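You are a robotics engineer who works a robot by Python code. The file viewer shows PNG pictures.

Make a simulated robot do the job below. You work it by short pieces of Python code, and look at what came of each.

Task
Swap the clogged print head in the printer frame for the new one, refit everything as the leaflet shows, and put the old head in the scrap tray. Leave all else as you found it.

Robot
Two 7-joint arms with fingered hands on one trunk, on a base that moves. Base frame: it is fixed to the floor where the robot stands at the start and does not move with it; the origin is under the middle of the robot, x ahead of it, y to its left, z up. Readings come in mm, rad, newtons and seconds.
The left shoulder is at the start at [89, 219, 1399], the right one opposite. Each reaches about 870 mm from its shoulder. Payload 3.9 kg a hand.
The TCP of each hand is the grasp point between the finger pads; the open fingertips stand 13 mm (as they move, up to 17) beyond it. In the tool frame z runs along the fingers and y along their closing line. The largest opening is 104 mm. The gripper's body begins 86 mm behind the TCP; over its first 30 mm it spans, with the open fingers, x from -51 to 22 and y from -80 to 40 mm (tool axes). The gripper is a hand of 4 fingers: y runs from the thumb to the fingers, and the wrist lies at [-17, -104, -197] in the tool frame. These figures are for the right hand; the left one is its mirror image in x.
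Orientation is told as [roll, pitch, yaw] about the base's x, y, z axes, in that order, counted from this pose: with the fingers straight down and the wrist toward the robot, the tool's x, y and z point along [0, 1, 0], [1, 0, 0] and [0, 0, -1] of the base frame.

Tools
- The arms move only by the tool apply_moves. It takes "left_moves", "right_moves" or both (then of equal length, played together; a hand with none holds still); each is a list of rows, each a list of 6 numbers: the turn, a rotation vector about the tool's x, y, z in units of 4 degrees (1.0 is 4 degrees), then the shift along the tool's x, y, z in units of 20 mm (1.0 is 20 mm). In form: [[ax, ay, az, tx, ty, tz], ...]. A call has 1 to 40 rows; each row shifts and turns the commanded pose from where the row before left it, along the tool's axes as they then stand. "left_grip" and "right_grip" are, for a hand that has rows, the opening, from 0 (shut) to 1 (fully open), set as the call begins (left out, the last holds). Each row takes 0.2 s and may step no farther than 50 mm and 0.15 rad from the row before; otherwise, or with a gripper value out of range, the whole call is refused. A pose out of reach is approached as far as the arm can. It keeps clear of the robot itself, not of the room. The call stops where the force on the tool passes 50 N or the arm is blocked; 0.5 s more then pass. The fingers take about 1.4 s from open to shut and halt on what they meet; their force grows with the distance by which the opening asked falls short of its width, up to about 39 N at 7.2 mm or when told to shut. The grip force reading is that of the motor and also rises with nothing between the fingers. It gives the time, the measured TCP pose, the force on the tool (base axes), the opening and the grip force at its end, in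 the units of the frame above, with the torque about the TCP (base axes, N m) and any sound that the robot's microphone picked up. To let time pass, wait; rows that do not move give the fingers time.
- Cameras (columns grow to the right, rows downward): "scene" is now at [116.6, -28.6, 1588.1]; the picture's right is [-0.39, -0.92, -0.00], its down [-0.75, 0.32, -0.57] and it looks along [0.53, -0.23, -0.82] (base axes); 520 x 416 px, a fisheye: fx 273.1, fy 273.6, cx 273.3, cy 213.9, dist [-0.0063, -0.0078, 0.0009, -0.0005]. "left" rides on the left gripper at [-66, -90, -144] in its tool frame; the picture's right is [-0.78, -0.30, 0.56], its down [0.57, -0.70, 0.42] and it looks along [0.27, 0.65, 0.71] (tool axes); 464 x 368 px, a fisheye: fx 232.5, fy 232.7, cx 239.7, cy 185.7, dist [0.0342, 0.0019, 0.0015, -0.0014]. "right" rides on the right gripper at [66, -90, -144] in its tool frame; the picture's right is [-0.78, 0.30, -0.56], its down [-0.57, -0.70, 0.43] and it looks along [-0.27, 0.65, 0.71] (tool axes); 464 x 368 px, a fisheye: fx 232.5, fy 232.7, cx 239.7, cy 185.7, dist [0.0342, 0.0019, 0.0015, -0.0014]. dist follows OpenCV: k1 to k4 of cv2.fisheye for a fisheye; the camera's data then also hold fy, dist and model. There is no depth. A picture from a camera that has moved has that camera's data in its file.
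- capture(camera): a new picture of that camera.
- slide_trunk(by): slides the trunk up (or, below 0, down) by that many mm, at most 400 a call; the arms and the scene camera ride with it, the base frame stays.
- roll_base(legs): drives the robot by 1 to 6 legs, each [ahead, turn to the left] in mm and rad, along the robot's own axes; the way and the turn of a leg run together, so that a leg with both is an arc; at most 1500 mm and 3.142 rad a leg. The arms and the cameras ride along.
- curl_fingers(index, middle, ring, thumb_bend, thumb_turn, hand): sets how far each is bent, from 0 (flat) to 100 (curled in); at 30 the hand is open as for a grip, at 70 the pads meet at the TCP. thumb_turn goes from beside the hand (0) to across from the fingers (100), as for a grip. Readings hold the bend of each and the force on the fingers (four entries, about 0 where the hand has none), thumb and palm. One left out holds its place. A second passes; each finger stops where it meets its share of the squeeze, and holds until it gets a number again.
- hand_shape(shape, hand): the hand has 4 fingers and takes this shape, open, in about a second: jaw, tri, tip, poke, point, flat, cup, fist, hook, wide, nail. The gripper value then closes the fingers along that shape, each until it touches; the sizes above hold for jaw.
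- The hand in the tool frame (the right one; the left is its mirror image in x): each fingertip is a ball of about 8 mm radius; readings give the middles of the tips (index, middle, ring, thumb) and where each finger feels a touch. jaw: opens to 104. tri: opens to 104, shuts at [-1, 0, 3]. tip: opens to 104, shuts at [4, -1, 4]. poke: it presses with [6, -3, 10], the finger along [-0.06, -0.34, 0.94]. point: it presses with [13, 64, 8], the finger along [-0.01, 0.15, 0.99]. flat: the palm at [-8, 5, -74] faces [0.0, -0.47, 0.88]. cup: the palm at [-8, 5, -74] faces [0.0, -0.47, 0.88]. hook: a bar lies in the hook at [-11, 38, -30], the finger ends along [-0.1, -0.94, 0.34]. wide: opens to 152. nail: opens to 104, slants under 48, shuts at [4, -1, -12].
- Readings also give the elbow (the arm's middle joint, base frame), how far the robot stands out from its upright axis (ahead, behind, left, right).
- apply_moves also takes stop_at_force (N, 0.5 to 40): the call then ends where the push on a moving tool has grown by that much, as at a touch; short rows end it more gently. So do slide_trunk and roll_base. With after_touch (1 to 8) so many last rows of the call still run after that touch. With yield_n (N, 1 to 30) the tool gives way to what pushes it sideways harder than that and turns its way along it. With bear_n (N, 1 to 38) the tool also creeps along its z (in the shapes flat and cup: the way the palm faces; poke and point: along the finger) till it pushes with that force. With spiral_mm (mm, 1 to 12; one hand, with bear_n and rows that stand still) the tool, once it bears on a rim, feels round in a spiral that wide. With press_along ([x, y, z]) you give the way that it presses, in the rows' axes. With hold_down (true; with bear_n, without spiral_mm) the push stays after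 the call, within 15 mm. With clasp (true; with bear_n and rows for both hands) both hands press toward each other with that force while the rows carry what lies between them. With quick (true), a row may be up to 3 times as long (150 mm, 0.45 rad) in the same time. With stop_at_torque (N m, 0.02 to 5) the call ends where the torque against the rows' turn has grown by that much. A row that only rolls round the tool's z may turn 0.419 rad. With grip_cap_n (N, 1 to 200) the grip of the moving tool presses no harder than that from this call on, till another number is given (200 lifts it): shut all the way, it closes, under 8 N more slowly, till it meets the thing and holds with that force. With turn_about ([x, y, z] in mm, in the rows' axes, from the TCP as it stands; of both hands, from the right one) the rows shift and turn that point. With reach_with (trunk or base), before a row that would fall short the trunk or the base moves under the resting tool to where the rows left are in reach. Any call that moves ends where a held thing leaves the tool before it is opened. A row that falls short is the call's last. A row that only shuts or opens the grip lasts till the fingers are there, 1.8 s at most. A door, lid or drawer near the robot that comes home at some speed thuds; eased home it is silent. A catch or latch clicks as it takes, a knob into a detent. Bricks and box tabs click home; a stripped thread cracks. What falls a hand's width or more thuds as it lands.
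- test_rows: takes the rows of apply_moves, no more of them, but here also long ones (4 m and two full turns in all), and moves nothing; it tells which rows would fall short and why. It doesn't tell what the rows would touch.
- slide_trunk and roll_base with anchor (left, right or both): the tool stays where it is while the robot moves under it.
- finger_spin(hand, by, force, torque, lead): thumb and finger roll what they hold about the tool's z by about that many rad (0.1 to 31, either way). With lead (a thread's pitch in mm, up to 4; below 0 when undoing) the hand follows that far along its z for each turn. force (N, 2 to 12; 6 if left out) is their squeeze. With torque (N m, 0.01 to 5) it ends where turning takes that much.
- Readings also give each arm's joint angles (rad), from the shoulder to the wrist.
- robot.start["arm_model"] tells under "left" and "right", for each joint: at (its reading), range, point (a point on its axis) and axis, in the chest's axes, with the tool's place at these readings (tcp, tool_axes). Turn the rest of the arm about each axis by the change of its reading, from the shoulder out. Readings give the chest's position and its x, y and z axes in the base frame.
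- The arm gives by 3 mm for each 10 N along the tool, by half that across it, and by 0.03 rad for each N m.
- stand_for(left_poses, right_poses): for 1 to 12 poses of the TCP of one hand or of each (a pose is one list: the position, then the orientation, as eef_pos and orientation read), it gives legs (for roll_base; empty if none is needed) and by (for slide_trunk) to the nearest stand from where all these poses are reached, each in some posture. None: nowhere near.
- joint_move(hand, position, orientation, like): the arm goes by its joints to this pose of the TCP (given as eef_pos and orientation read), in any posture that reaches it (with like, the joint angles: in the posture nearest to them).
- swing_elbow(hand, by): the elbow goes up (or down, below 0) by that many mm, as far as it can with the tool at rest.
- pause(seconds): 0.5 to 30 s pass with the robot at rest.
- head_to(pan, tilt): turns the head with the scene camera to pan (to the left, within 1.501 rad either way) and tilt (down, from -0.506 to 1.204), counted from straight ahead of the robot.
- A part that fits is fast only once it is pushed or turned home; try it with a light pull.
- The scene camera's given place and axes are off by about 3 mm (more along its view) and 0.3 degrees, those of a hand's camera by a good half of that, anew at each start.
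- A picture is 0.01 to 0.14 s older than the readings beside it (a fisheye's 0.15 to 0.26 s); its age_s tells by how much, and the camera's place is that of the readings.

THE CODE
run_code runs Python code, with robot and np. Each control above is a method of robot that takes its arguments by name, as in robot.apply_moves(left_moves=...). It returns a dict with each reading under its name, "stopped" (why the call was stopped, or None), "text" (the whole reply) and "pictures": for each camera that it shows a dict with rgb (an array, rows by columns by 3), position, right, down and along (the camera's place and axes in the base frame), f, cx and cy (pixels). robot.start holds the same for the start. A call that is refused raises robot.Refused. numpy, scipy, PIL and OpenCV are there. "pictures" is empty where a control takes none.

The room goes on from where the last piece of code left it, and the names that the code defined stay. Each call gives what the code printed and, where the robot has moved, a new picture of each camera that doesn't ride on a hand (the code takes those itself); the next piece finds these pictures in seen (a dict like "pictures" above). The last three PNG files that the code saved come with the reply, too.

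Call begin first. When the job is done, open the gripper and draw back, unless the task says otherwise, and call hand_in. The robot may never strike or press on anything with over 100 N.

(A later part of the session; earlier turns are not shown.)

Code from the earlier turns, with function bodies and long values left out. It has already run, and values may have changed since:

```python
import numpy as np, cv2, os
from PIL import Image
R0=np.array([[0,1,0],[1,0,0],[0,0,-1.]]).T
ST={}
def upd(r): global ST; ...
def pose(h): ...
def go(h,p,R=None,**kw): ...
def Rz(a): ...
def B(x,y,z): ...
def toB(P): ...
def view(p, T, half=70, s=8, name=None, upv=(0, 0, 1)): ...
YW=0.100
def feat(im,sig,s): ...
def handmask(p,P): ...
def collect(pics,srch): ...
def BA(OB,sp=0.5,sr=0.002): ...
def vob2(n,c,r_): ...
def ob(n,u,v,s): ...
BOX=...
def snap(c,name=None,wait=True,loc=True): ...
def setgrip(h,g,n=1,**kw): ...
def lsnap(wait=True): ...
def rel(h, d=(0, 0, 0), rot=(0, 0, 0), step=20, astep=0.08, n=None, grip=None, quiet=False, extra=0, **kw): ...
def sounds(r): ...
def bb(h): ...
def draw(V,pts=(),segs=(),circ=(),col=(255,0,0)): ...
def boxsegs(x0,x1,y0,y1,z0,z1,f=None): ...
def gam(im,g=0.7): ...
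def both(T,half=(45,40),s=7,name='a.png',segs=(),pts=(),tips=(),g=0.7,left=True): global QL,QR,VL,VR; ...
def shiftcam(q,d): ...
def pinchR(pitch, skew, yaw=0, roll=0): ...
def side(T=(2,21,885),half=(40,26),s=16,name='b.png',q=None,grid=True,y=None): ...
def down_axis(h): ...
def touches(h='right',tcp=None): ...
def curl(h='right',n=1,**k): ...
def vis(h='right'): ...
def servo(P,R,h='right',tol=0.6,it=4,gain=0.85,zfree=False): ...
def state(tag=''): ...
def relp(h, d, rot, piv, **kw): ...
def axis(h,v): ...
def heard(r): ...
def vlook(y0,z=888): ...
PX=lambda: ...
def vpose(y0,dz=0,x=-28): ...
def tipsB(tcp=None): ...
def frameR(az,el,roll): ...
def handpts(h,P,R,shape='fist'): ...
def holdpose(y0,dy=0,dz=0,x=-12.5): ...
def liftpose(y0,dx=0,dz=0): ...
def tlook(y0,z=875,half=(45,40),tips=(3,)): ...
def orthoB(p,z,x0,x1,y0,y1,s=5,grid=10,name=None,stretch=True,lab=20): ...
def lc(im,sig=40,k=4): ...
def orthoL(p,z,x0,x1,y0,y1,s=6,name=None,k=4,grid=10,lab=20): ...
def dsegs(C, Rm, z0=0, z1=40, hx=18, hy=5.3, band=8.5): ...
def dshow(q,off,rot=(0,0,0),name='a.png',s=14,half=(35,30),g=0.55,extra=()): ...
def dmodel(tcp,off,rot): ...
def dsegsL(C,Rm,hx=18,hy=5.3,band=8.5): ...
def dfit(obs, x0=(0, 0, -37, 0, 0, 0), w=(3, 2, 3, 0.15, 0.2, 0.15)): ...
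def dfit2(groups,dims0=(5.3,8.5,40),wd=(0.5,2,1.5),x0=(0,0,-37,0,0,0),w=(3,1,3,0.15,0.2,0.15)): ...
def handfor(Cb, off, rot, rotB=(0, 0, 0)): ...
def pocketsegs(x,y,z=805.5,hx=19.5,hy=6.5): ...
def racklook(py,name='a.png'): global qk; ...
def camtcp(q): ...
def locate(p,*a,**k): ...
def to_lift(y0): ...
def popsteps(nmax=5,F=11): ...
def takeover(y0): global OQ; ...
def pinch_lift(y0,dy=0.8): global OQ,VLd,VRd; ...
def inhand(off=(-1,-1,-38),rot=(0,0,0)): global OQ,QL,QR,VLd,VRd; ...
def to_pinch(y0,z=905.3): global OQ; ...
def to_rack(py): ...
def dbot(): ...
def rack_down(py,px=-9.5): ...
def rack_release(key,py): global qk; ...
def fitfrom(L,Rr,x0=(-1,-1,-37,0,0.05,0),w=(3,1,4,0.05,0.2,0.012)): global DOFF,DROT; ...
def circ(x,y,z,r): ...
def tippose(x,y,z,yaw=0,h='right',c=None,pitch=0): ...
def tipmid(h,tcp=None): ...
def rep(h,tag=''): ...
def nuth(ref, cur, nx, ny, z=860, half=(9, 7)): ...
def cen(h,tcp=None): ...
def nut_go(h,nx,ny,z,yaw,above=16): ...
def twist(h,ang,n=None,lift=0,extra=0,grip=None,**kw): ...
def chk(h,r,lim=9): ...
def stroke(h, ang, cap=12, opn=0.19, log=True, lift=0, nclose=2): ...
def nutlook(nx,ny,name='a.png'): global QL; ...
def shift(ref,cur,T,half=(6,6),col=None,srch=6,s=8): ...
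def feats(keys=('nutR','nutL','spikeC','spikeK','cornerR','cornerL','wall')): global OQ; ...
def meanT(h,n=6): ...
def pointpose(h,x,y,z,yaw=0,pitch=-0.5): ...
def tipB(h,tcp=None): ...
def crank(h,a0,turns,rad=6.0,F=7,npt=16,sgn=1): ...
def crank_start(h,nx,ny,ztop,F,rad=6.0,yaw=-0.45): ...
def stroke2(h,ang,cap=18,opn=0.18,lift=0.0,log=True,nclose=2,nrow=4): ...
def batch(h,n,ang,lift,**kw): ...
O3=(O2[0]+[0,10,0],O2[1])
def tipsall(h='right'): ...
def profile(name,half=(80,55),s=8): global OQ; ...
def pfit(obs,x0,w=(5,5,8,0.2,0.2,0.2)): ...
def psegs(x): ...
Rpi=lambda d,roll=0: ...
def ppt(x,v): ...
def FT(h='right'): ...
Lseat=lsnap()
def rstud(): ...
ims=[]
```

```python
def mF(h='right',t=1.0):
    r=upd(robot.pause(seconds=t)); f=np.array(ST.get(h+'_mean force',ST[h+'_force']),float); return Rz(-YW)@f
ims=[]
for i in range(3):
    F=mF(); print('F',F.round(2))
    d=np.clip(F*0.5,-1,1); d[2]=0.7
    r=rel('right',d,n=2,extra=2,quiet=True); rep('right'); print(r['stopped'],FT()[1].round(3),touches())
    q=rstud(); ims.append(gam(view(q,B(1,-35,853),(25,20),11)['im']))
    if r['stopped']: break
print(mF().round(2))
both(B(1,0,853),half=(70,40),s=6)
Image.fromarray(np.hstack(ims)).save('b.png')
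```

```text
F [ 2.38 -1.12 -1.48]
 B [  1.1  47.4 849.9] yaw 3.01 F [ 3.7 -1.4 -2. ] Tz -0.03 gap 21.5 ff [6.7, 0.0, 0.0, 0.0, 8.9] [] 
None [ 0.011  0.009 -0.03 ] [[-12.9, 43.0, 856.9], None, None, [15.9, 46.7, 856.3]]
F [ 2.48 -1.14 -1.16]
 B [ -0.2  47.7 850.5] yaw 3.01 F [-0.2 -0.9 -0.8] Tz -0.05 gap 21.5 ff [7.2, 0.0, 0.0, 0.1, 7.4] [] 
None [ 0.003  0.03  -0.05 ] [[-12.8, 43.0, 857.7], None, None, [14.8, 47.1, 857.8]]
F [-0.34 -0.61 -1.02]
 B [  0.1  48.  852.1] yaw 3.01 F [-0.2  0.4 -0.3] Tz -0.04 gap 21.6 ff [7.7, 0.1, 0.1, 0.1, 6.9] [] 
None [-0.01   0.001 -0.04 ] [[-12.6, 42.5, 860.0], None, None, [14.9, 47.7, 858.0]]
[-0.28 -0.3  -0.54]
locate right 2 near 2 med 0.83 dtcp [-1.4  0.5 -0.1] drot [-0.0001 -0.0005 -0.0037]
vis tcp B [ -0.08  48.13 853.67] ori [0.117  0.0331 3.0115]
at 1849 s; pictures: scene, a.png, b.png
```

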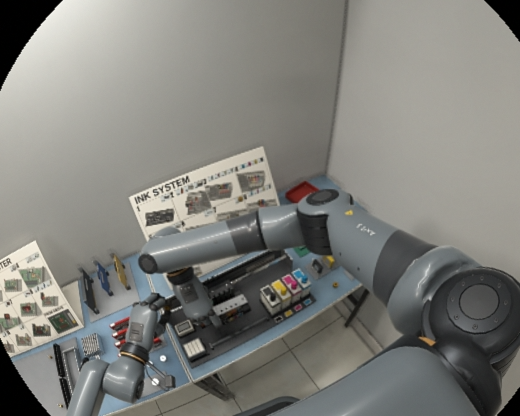

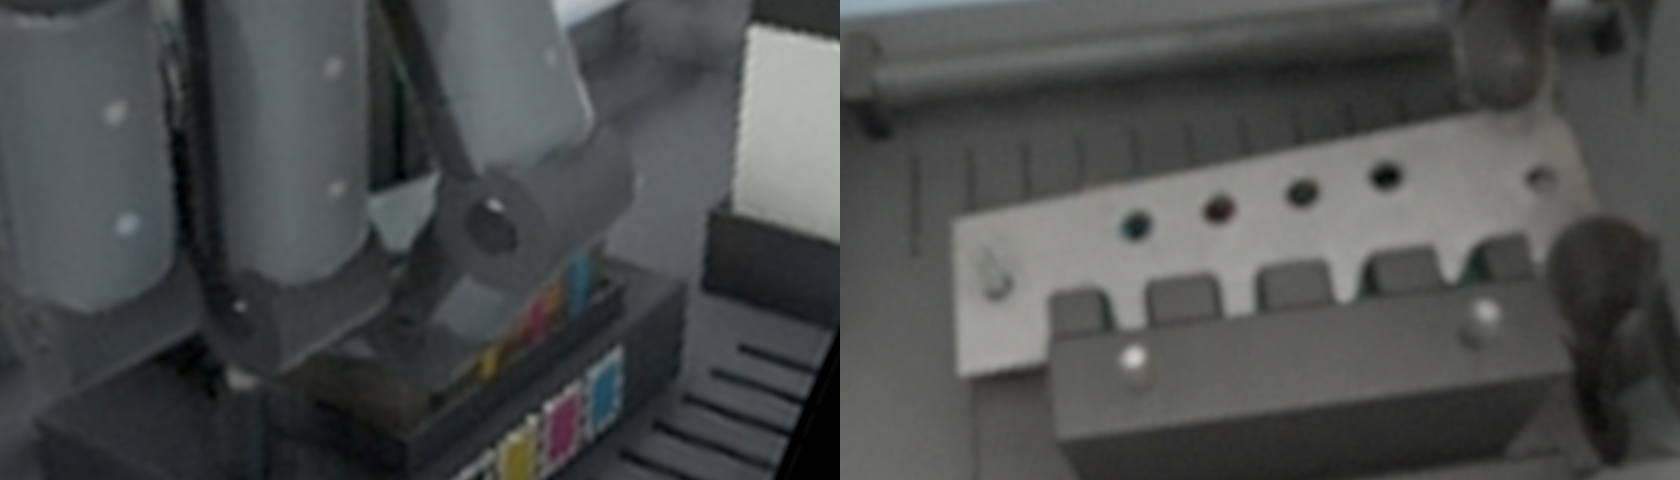

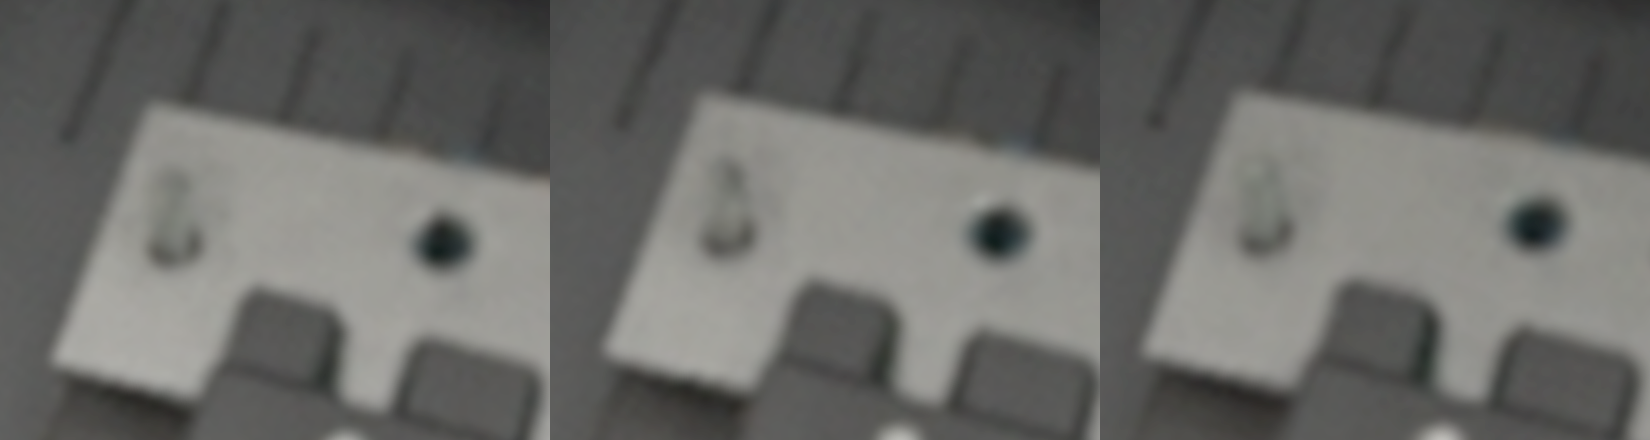

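```python
r=rel('right',(0.3,0.5,-4),rot=(0.06,0,0),n=6,quiet=True,stop_at_force=3); rep('right')
if not r['stopped']:
    r=rel('right',(0,0,-5),rot=(0.05,0,0.05),n=6,quiet=True,stop_at_force=3); rep('right')
print(touches())
r=setgrip('right',0.31,n=4); rep('right'); print(heard(r))
r=rel('right',(0,2,25),step=8,quiet=True,stop_at_force=4); rep('right')
r=go('right',B(0,45,930),Rpi(0),quiet=True,stop_at_force=4); rep('right')
both(B(1,0,853),half=(70,40),s=6,segs=psegs([1.1,-0.2,850.3,0,0,0])[0])
```

```text
B [  0.7  48.8 848.3] yaw 3.01 F [-0.1 -0.9 -0.2] Tz -0.05 gap 22.2 ff [7.7, 0.0, 0.0, 0.1, 7.3] [] 
 B [ -0.   49.  844.1] yaw -3.23 F [-1.6  0.1 -0.4] Tz -0.06 gap 22.3 ff [10.0, 0.0, 0.0, 0.0, 9.9] [] 
[[-12.7, 41.1, 849.9], None, None, [15.4, 49.3, 850.9]]
 B [  0.3  48.9 844. ] yaw -3.22 F [-0.6  0.9  0.3] Tz 0.03 gap 31.8 ff [0.1, 0.1, 0.1, 0.0, 0.0] [] 
[]
 B [  1.   49.6 868.8] yaw -3.22 F [ 0.2 -0.3  0.2] Tz -0.01 gap 31.8 ff [0.0, 0.0, 0.2, 0.1, 0.0] [] 
 B [  0.2  45.8 929.7] yaw -3.14 F [-0.7  0.1 -1. ] Tz 0.01 gap 31.8 ff [0.1, 0.0, 0.0, 0.0, 0.0] [] 
locate right 2 near 2 med 0.56 dtcp [-1.2  0.3  0. ] drot [-0.0001  0.0006 -0.0037]
vis tcp B [ -0.77  45.91 929.64] ori [-0.0011 -0.0034 -3.1477]
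at 1859 s; pictures: scene, a.png
```

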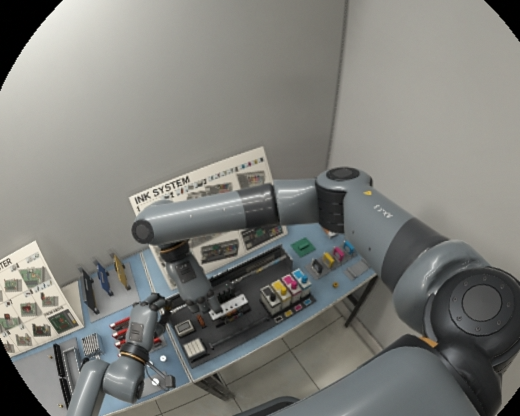

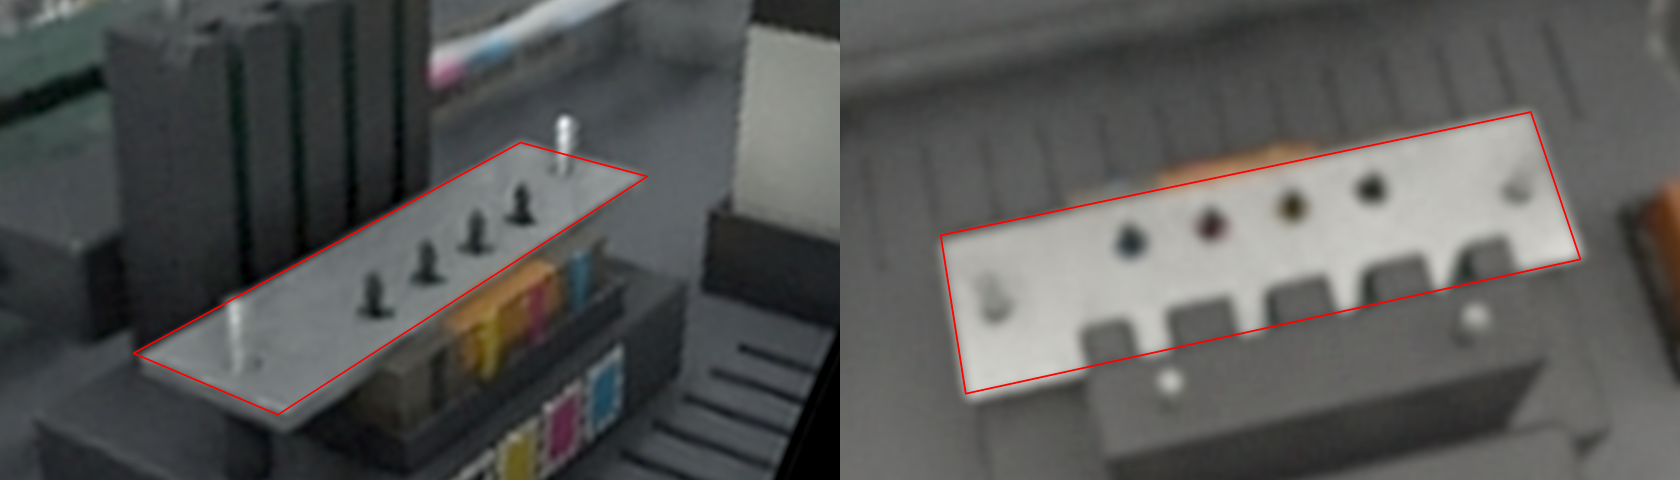

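```python
r=go('right',B(-5,0,960),Rpi(0),quiet=True,stop_at_force=4)
R90=Rz(YW+np.pi/2)@R0
r=go('right',B(-5,0,960),Rpi(-0.8),quiet=True)
r=go('right',B(-5,0,960),R90,quiet=True); rep('right')
r=upd(robot.hand_shape(shape='wide',hand='right')); print(ST['right_fingertips'],ST['right_bend'])
for g in (0.85,0.75,0.68,0.6):
    r=setgrip('right',g,n=4); print(g,ST['right_finger_gap'],ST['right_fingertips'],ST['right_bend'])
r=setgrip('right',0.69,n=4)
r=go('right',B(-5,0,900),R90,quiet=True,stop_at_force=3); rep('right'); print(tipsall())
both(B(-5,0,895),half=(100,65),s=4.2,tips=(0,1,2,3))
```

```text
B [ -6.9   2.2 961.8] yaw 1.58 F [ 1.4 -0.1  0.1] Tz -0.03 gap 31.8 ff [0.0, 0.0, 0.0, 0.0, 0.0] [] 
[[14.9, 81.1, -13.5], [-11.4, 77.7, -10.4], [-36.0, 72.3, -11.0], [1.7, -64.6, -3.8]] [15.0, 20.0, 21.0, 0.0, 96.0]
0.85 128.5 [[14.2, 71.9, -4.4], [-10.4, 72.7, -3.8], [-35.8, 71.8, -7.0], [-0.5, -71.8, -4.1]] [23.0, 23.0, 21.0, 0.0, 97.0]
0.75 114.8 [[12.9, 63.8, -0.1], [-10.8, 65.4, 0.8], [-35.0, 64.6, -2.9], [-0.5, -64.3, -2.5]] [29.0, 27.0, 27.0, 16.0, 97.0]
0.68 94.8 [[11.7, 55.6, 3.5], [-10.7, 59.1, 3.4], [-35.8, 59.7, 0.5], [0.2, -59.2, 1.6]] [33.0, 30.0, 30.0, 36.0, 98.0]
0.6 92.8 [[10.9, 51.2, 4.9], [-11.0, 53.0, 4.5], [-34.5, 53.5, 0.8], [-0.3, -54.2, 2.8]] [35.0, 35.0, 34.0, 34.0, 98.0]
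 B [ -3.1  -1.4 898.6] yaw 1.57 F [ 0.4 -0.3 -0.2] Tz 0.02 gap 105.1 ff [0.1, 0.0, 0.1, 0.0, 0.0] [] 
[[-15.6, 58.1, 895.0], [7.3, 59.2, 894.9], [31.5, 58.0, 898.1], [-2.9, -61.9, 897.3]]
locate right 5 near 1 med 0.17 dtcp [-1.5  0.6  0. ] drot [-0.0005  0.0005 -0.0035]
vis tcp B [ -5.12   0.56 899.92] ori [-0.0037  0.0012  1.5669]
tips B [[-17.4, 60.1, 896.2], [5.5, 61.1, 896.1], [29.8, 59.8, 899.3], [-5.2, -59.9, 898.8]]
at 1879 s; pictures: scene, a.png
```

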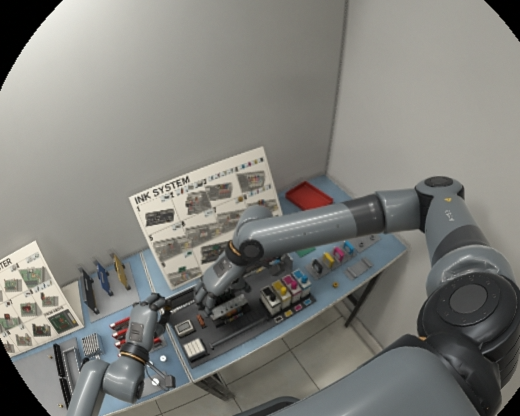

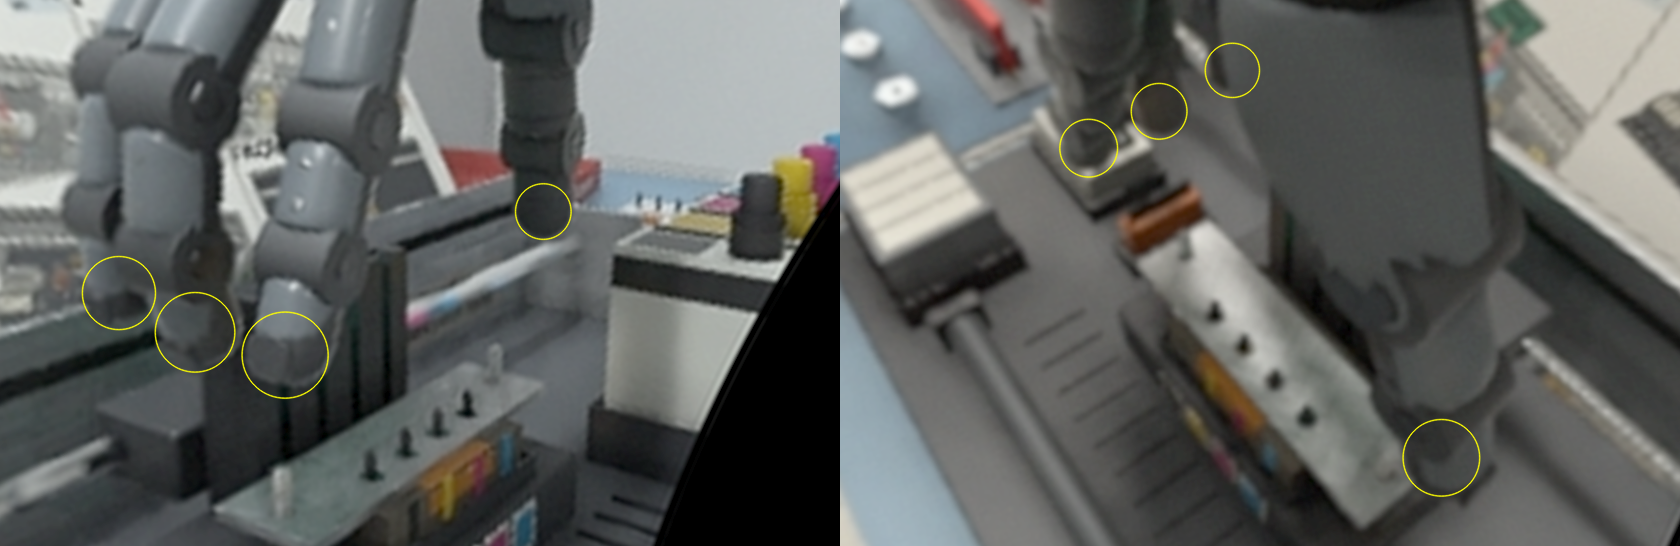

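```python
r=setgrip('right',0.76,n=4); print(ST['right_finger_gap'])
r=go('right',B(2,0,868),R90,step=10,quiet=True,stop_at_force=2.5); print(r['stopped']); rep('right')
if not r['stopped']:
    z=toB(pose('right')[0]); r=rel('right',(2-z[0],0-z[1],846-z[2]),n=12,quiet=True,stop_at_force=2); print(r['stopped']); rep('right')
print(tipsall(),touches())
both(B(1,0,855),half=(85,55),s=5,tips=(0,1,2,3))
```

```text
112.4
None
 B [  0.9   0.1 867.5] yaw 1.57 F [-0.1 -0.5  0. ] Tz -0.02 gap 112.4 ff [0.0, 0.0, 0.0, 0.0, 0.0] [] 
None
 B [  3.    0.9 848.5] yaw 1.57 F [-0.9 -0.8 -1. ] Tz 0.0 gap 112.4 ff [0.0, 0.0, 0.0, 0.0, 0.0] [] 
[[-9.1, 63.1, 847.1], [13.9, 67.2, 847.3], [37.7, 66.2, 851.6], [3.1, -64.8, 850.3]] [[-6.0, 12.8, 854.4], None, None, [4.5, -14.6, 855.0]]
locate: too few 1
vis tcp B [  3.58   0.22 847.48] ori [-0.0056 -0.0001  1.5693]
tips B [[-9.4, 61.4, 845.1], [14.5, 66.5, 846.3], [38.3, 65.5, 850.7], [3.6, -65.5, 849.3]]
at 1885 s; pictures: scene, a.png
```

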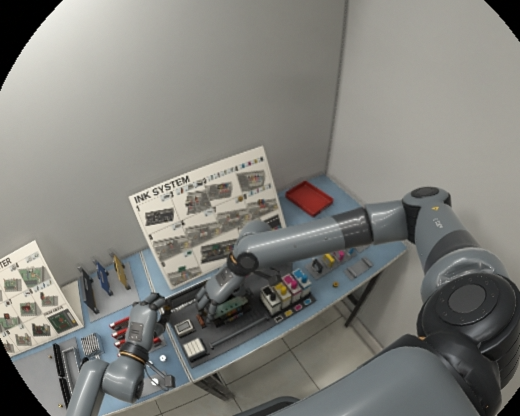

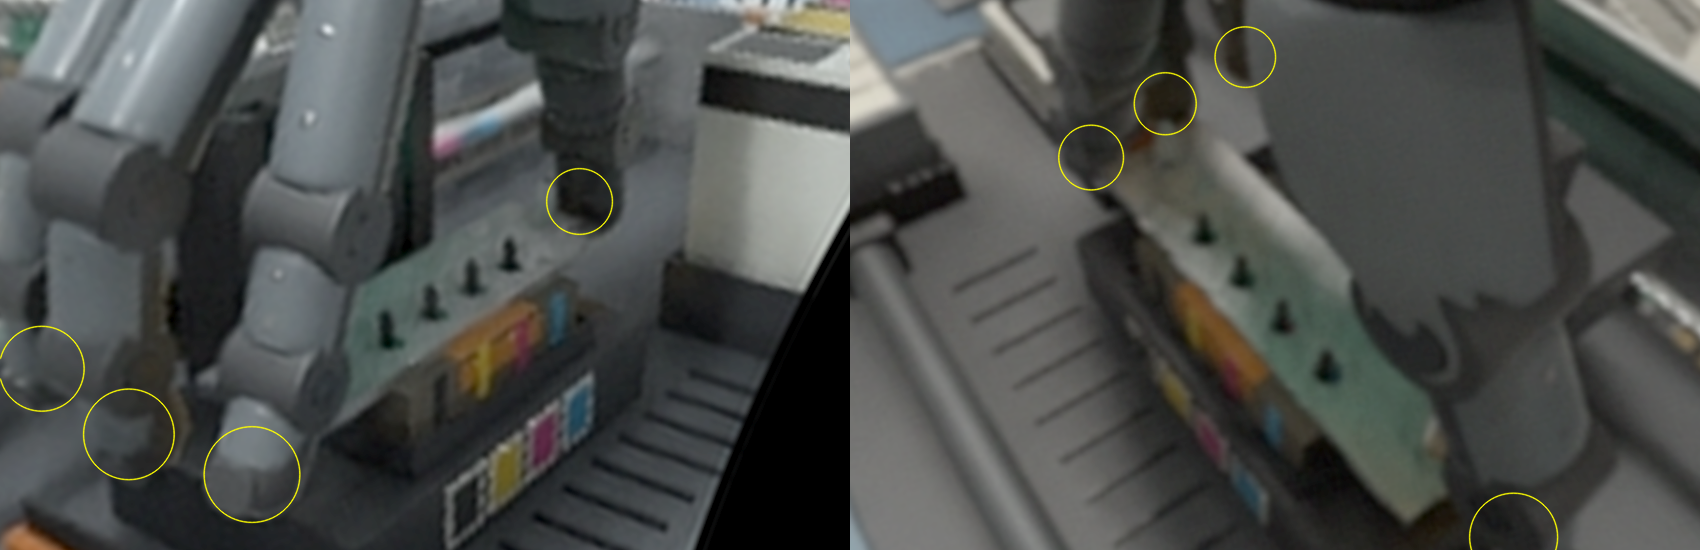

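```python
r=rel('right',(-1.2,0,-4),n=4,extra=1,quiet=True,stop_at_force=2); print(r['stopped']); rep('right'); print(tipsall())
r=setgrip('right',0.6,n=8,grip_cap_n=3); rep('right'); print(r['stopped'],tipsall(),touches(),ST['right_bend'])
r=setgrip('right',0.6,n=4,grip_cap_n=6); rep('right'); print(r['stopped'],tipsall(),touches(),ST['right_bend'])
both(B(1,0,855),half=(85,55),s=5,tips=(0,1,2,3))
```

```text
None
 B [  2.    1.1 842.3] yaw 1.57 F [-0.1  0.7  0.4] Tz -0.01 gap 112.4 ff [0.5, 0.0, 0.0, 0.0, 0.0] [] 
[[-11.1, 63.1, 842.0], [13.0, 67.4, 841.2], [36.8, 66.3, 845.5], [1.9, -64.6, 844.0]]
 B [  1.5   1.3 842.5] yaw 1.57 F [ 0.7  1.8 -0.2] Tz 0.0 gap 110.9 ff [3.3, 0.0, 0.0, 0.0, 1.4] [] 
None [[-10.3, 60.4, 840.4], [13.2, 64.0, 841.7], [35.8, 56.3, 841.2], [2.4, -60.6, 842.0]] [[-10.4, 51.2, 849.0], None, None, [0.5, -52.4, 848.1]] [30.0, 28.0, 33.0, 40.0, 97.0]
 B [  1.2  -1.5 843.1] yaw 1.57 F [-0.4 -0.9  0.3] Tz 0.0 gap 109.6 ff [5.5, 0.0, 0.0, 0.1, 6.5] [] 
None [[-10.7, 57.6, 840.9], [12.5, 59.0, 840.8], [35.1, 54.0, 842.1], [0.4, -61.6, 842.4]] [[-10.8, 49.1, 848.3], None, None, [-0.0, -54.1, 848.6]] [31.0, 29.0, 33.0, 40.0, 98.0]
locate: too few 1
vis tcp B [  1.71   1.23 843.1 ] ori [-0.0054  0.0006  1.5696]
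tips B [[-10.2, 60.3, 840.8], [13.0, 61.7, 840.7], [35.6, 56.8, 842.1], [1.0, -58.9, 842.5]]
at 1890 s; pictures: scene, a.png
```

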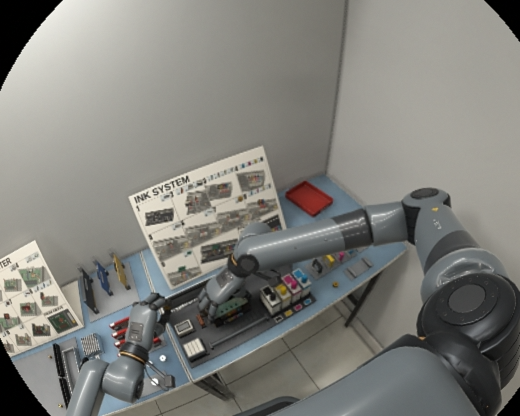

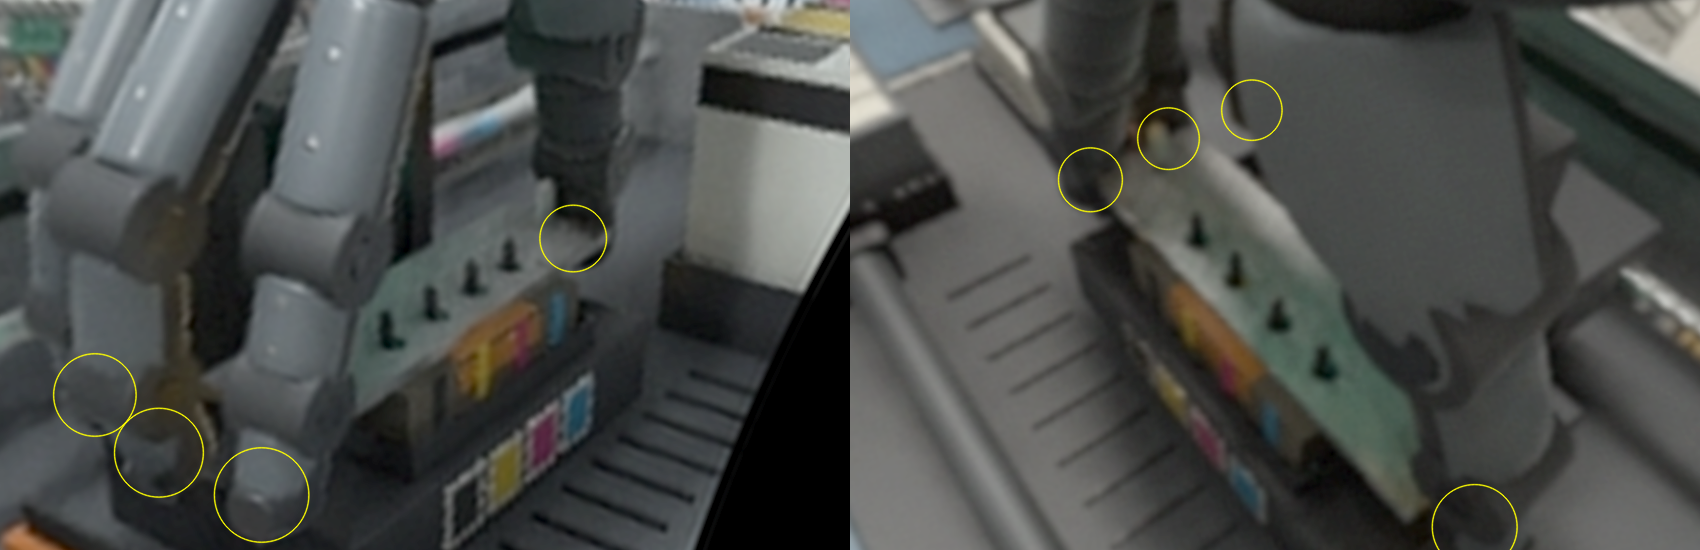

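```python
r=setgrip('right',0.55,n=5,grip_cap_n=11); rep('right'); print(r['stopped'],tipsall(),touches(),ST['right_bend'])
print(mF().round(2))
both(B(1,0,855),half=(85,55),s=5)
```

```text
B [  1.1  -1.1 843.1] yaw 1.57 F [ 0.2 -0.3  0.6] Tz -0.06 gap 110.0 ff [8.9, 0.1, 0.0, 0.0, 9.2] [] 
None [[-10.6, 58.1, 840.9], [12.6, 58.1, 841.0], [35.2, 54.4, 842.1], [0.3, -59.9, 841.7]] [[-11.1, 50.9, 848.7], None, None, [-0.1, -53.0, 848.2]] [31.0, 31.0, 33.0, 40.0, 98.0]
[ 0.17 -0.36  0.41]
locate: too few 1
vis tcp B [  1.73   1.43 843.01] ori [-0.0054 -0.0006  1.5684]
at 1893 s; pictures: scene, a.png
```

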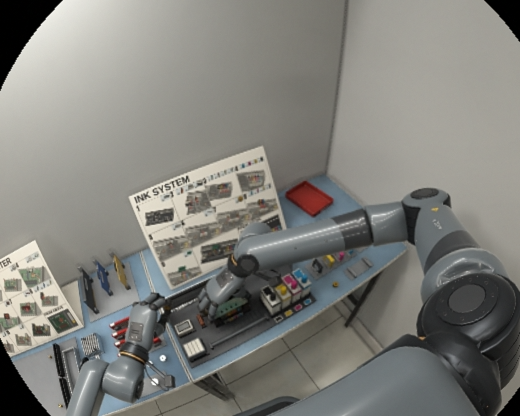

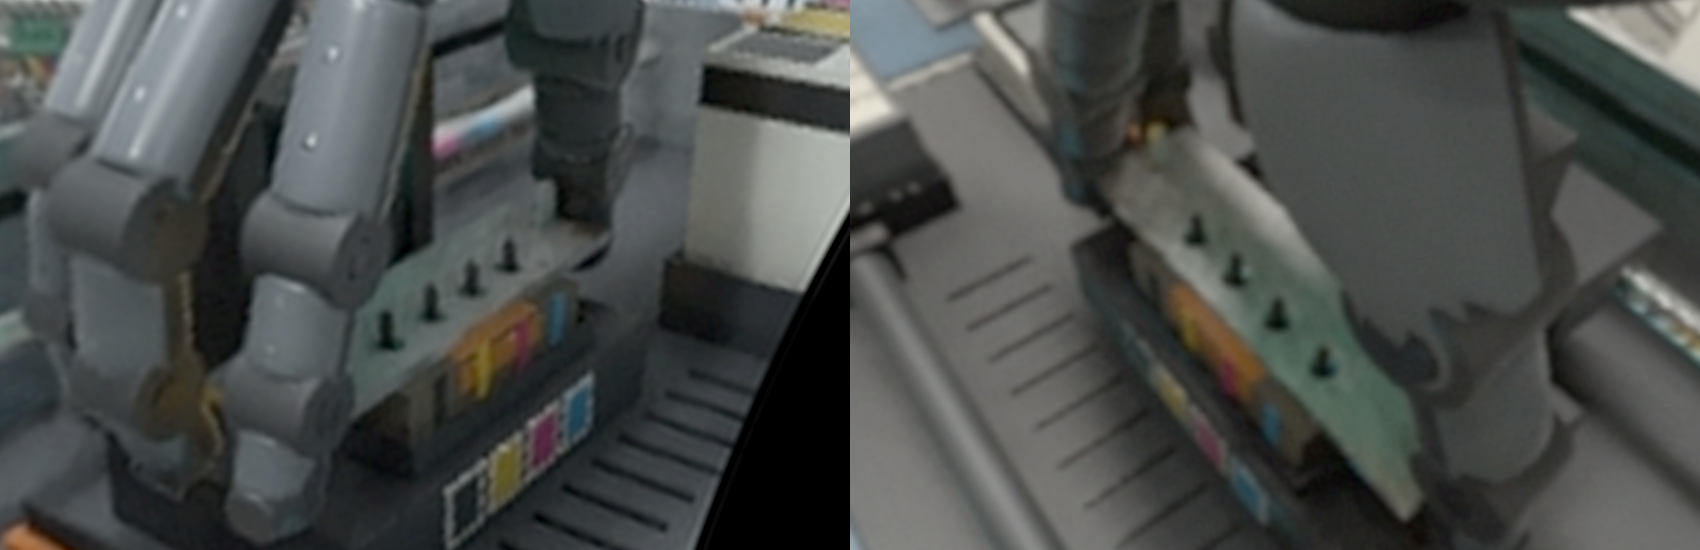

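```python
r=setgrip('right',0.5,n=5,grip_cap_n=16); rep('right'); print(r['stopped'],tipsall(),touches(),ST['right_bend'],ST['right_gripper_force'])
print(mF().round(2))
```

```text
B [  1.7   0.7 844.8] yaw 1.57 F [-0.9  1.   3.9] Tz -0.09 gap 94.8 ff [13.5, 1.1, 0.0, 0.0, 14.8] [] 
None [[-9.2, 59.3, 841.8], [12.4, 57.6, 841.1], [35.2, 52.7, 844.0], [1.4, -59.7, 842.8]] [[-10.0, 51.5, 849.0], [12.2, 52.6, 846.5], None, [0.3, -52.1, 848.2]] [30.0, 33.0, 35.0, 37.0, 98.0] 15.5
[-0.22  0.14  3.99]
at 1895 s; pictures: scene
```

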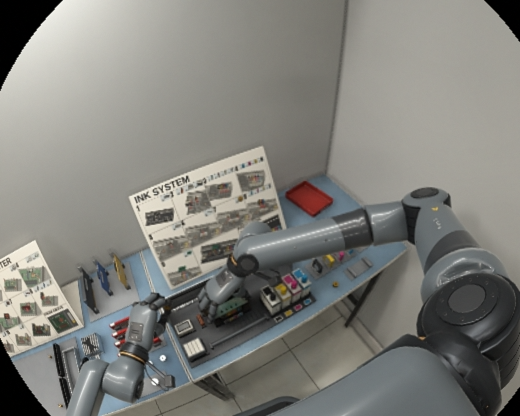

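```python
def reltouch(h='right'):
    return [None if t is None else (np.array(t)-np.array(ST[h+'_fingertips'][i])).round(1).tolist() for i,t in enumerate(ST[h+'_touch'])]
print(reltouch())
for i in range(3):
    r=rel('right',(0,0,2),n=2,extra=2,quiet=True); rep('right'); print(r['stopped'],reltouch())
    if r['stopped']: break
both(B(1,0,855),half=(85,55),s=5)
```

```text
[[1.1, -8.1, -6.8], [-0.5, -5.2, -4.6], None, [-0.2, 6.9, -5.5]]
 B [  1.6  -0.8 846.2] yaw 1.57 F [1.2 0.9 2.7] Tz -0.05 gap 95.1 ff [13.6, 1.7, 0.0, 0.0, 13.9] [] 
None [[0.4, -8.5, -7.2], [0.4, -4.0, -5.8], None, [0.6, 7.7, -6.2]]
 B [  0.7   1.2 846.3] yaw 1.57 F [1.2 0.3 1.5] Tz -0.06 gap 94.9 ff [11.9, 1.4, 0.1, 0.0, 13.3] [] 
None [[-1.1, -7.2, -5.0], [1.3, -4.9, -5.0], None, [-0.3, 6.5, -2.7]]
 B [  2.    0.  848.4] yaw 1.57 F [0.5 0.2 0.1] Tz -0.1 gap 94.7 ff [11.4, 1.9, 0.1, 0.0, 12.5] [] 
None [[-0.2, -8.1, -2.9], [1.2, -4.1, -4.1], None, [0.9, 6.7, -2.1]]
locate: too few 1
vis tcp B [  2.01  -0.06 848.4 ] ori [-0.0028 -0.0001  1.5675]
at 1899 s; pictures: scene, a.png
```

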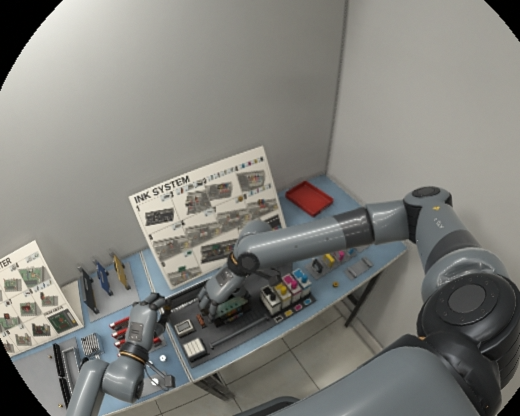

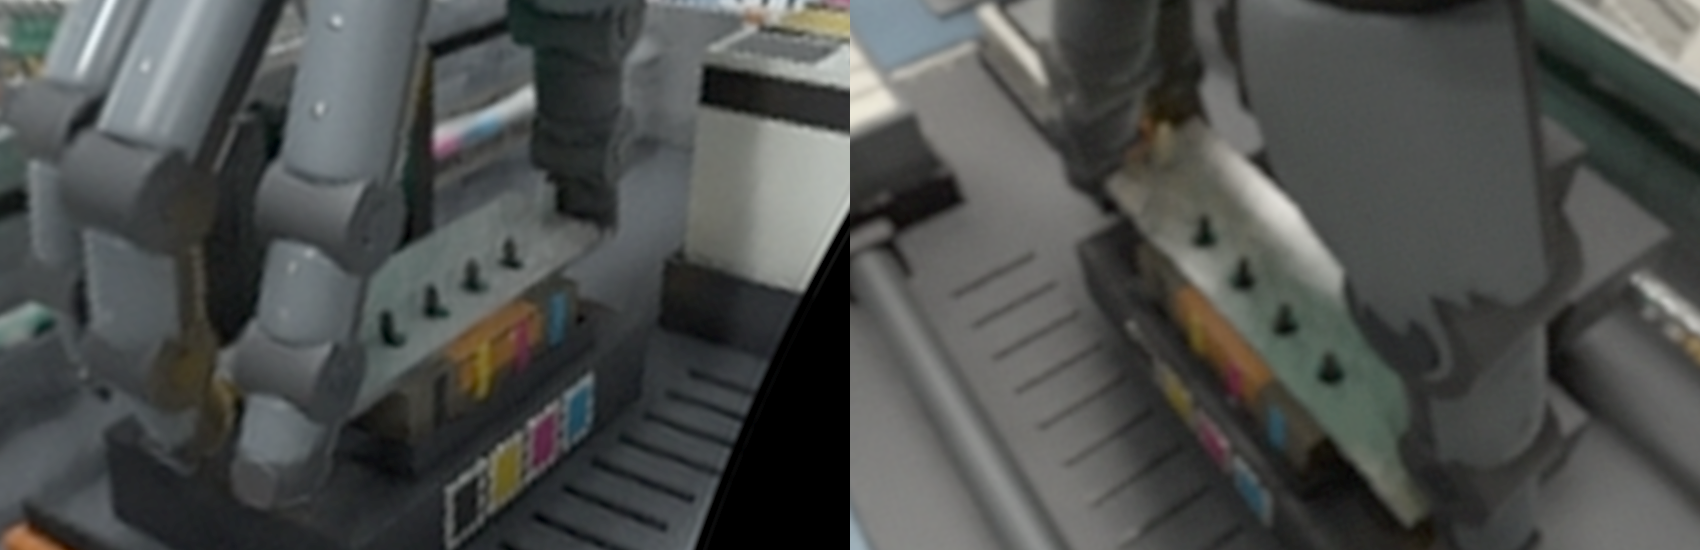

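```python
for i in range(3):
    r=rel('right',(0,0,1.5),n=2,extra=2,quiet=True); rep('right'); print(r['stopped'],reltouch())
    if r['stopped']: break
both(B(1,0,855),half=(85,55),s=5)
```

```text
B [  0.8  -0.9 849.5] yaw 1.57 F [0.  1.  0.6] Tz -0.04 gap 101.9 ff [11.5, 1.9, 0.0, 0.1, 12.0] [] 
None [[0.5, -5.5, -2.1], [0.7, -5.0, -4.6], None, [0.0, 7.3, -2.0]]
 B [  2.4   0.7 851.6] yaw 1.57 F [-1.1 -1.  -0.3] Tz -0.07 gap 92.4 ff [9.8, 1.6, 0.0, 0.0, 11.7] [] 
None [[0.6, -6.6, -2.5], [0.3, -4.8, -3.9], None, [0.5, 6.0, -0.3]]
 B [  0.9   1.3 853.4] yaw 1.57 F [-1.7  0.4 -0.2] Tz -0.1 gap 91.8 ff [10.1, 1.9, 0.1, 0.1, 12.2] [] 
None [[-0.2, -6.3, -3.6], [0.8, -5.2, -3.4], None, [-0.3, 5.6, -1.0]]
locate: too few 1
vis tcp B [  1.64   0.13 853.97] ori [-0.0024  0.001   1.5627]
at 1902 s; pictures: scene, a.png
```

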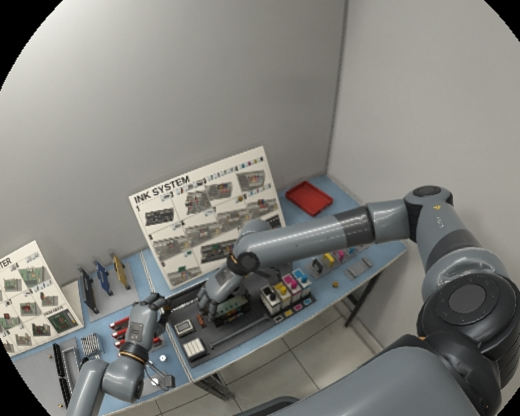

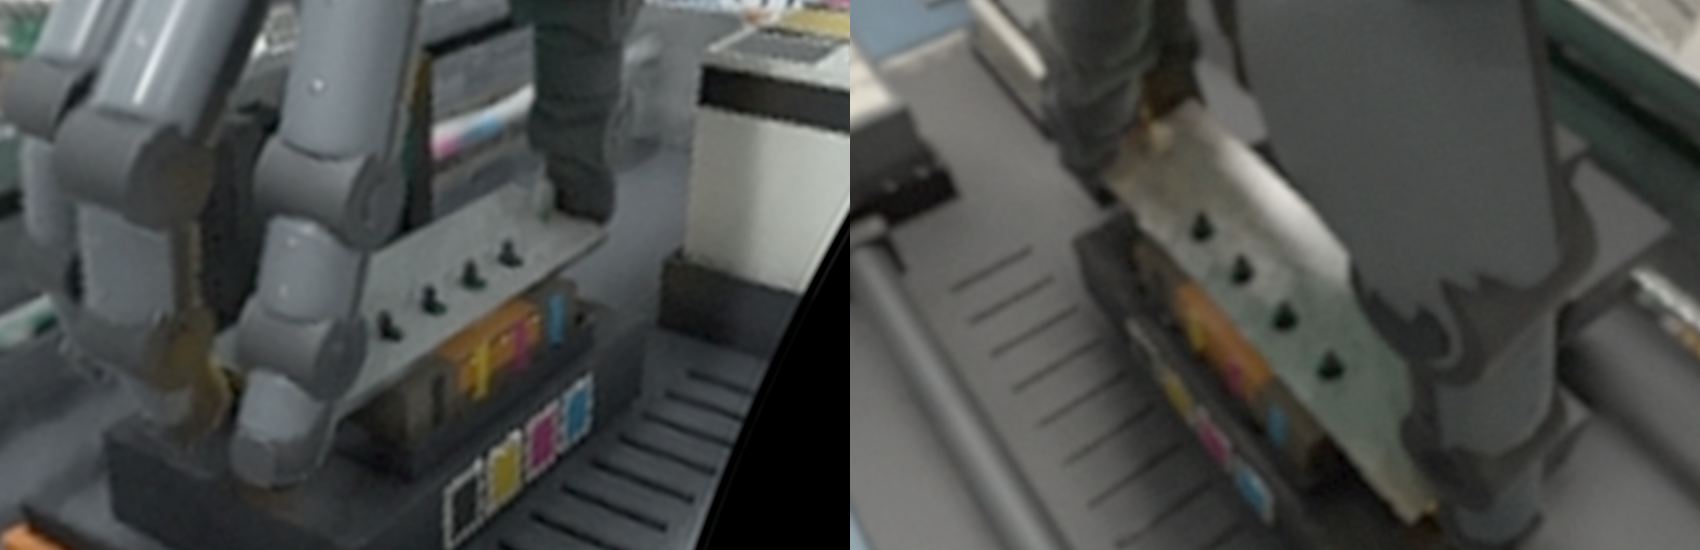

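```python
for i in range(4):
    F,T=FT()
    r=rel('right',(np.clip(0.4*F[0],-0.7,0.7),np.clip(0.3*F[1],-0.5,0.5),1.5),rot=(0,0,np.clip(T[2]*0.08,-0.008,0.008)),n=2,extra=2,quiet=True); rep('right'); print(r['stopped'],reltouch())
    if r['stopped'] or ST['right_finger forces'][4]<4: break
both(B(1,0,855),half=(85,55),s=5)
```

```text
B [  0.5   1.3 854.8] yaw 1.56 F [-0.6 -0.   1.9] Tz -0.04 gap 94.4 ff [9.7, 2.6, 0.1, 0.1, 11.9] [] 
None [[-0.5, -2.4, 0.3], [0.2, -5.9, -2.2], None, [0.5, 6.2, -0.6]]
 B [ -1.    1.8 861.9] yaw 1.55 F [-5.4  0.5 11.1] Tz -0.28 gap 85.5 ff [5.5, 1.9, 0.1, 0.1, 13.9] [] 
None [[1.0, 3.4, 7.0], [-0.7, -1.6, 6.5], None, [0.2, -6.1, 8.4]]
 B [ -1.5   2.7 861.8] yaw 1.55 F [-4.5  1.5  9.6] Tz -0.19 gap 84.5 ff [5.9, 1.5, 0.0, 0.1, 11.4] [] 
None [[1.7, 3.5, 6.9], [-3.2, 0.5, 8.4], None, [-0.8, -5.7, 6.3]]
 B [ -0.9   3.2 862.9] yaw 1.53 F [-1.7  2.2  7.4] Tz -0.07 gap 84.1 ff [4.8, 0.7, 0.0, 0.0, 7.7] [] 
None [[2.4, 3.9, 6.6], [-3.6, -0.2, 7.5], None, [4.0, -6.1, 7.8]]
locate right 3 near 1 med 0.06 dtcp [-1.3 -0.2  0.2] drot [ 0.0009  0.0006 -0.0024]
vis tcp B [ -2.76   3.72 863.43] ori [-0.0046  0.0057  1.5326]
at 1907 s; pictures: scene, a.png
```

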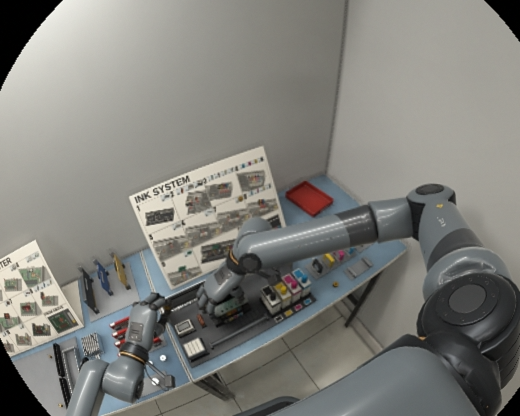

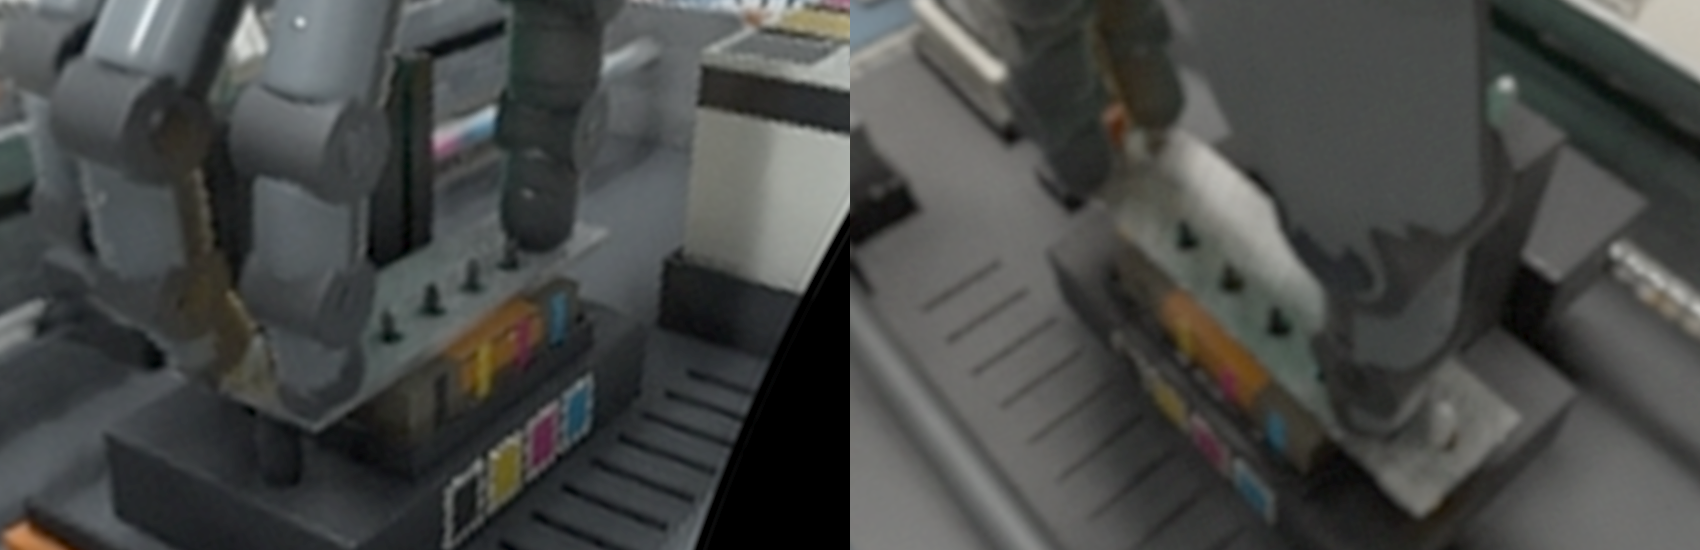

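```python
r=rel('right',(0,0,25),n=5,quiet=True,grip_cap_n=2); rep('right')
r=rel('right',(0,0,60),step=20,quiet=True,stop_at_force=4); rep('right')
r=upd(robot.hand_shape(shape='tri',hand='right')); r=setgrip('right',0.3,n=3,grip_cap_n=10)
both(B(1,0,853),half=(70,40),s=6,segs=psegs([1.1,-0.2,849.6,0,0,0])[0])
import pprint
print(BOX)
print(B(0,0,0), O3[0] if isinstance(O3,tuple) else O3)
Image.fromarray(cv2.resize(gam(QL['rgb']),None,fx=2.5,fy=2.5,interpolation=cv2.INTER_CUBIC)).save('b.png')
```

```text
B [ -1.8   3.3 868. ] yaw 1.54 F [-0.9  1.5  2. ] Tz -0.07 gap 78.4 ff [0.0, 0.1, 0.0, 0.1, 2.9] [] stopped in row 3 (right hand): the held thing left the tool; the commanded pose is now the measured one
 B [ -3.1   0.9 925.8] yaw 1.54 F [ 0.5 -0.   0.6] Tz 0.01 gap 75.4 ff [0.0, 0.0, 0.0, 0.0, 0.0] [] 
locate right 6 near 0 med 0.19 dtcp [-0.4  0.7 -0.9] drot [ 0.0017  0.0015 -0.0019]
vis tcp B [ -2.14   1.96 925.86] ori [-0.0035 -0.0015  1.5352]
{'table': (-130, 420, -700, 900, 801), 'frame': (-100, 110, -230, 170, 811), 'back': (78, 95, -230, 165, 882), 'tanks': (-68, 0, -220, -88, 908), 'carr': (-25, 80, -54, 54, 899), 'left': (-90, 35, 70, 165, 840), 'other': (-130, 400, 170, 900, 845), 'sideL': (30, 95, 150, 165, 862), 'sideR': (30, 95, -228, -215, 862)}
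[543.896661   -63.72994186   0.        ] [565.58028646  80.3109227  918.31700175]
at 1915 s; pictures: scene, a.png, b.png
```

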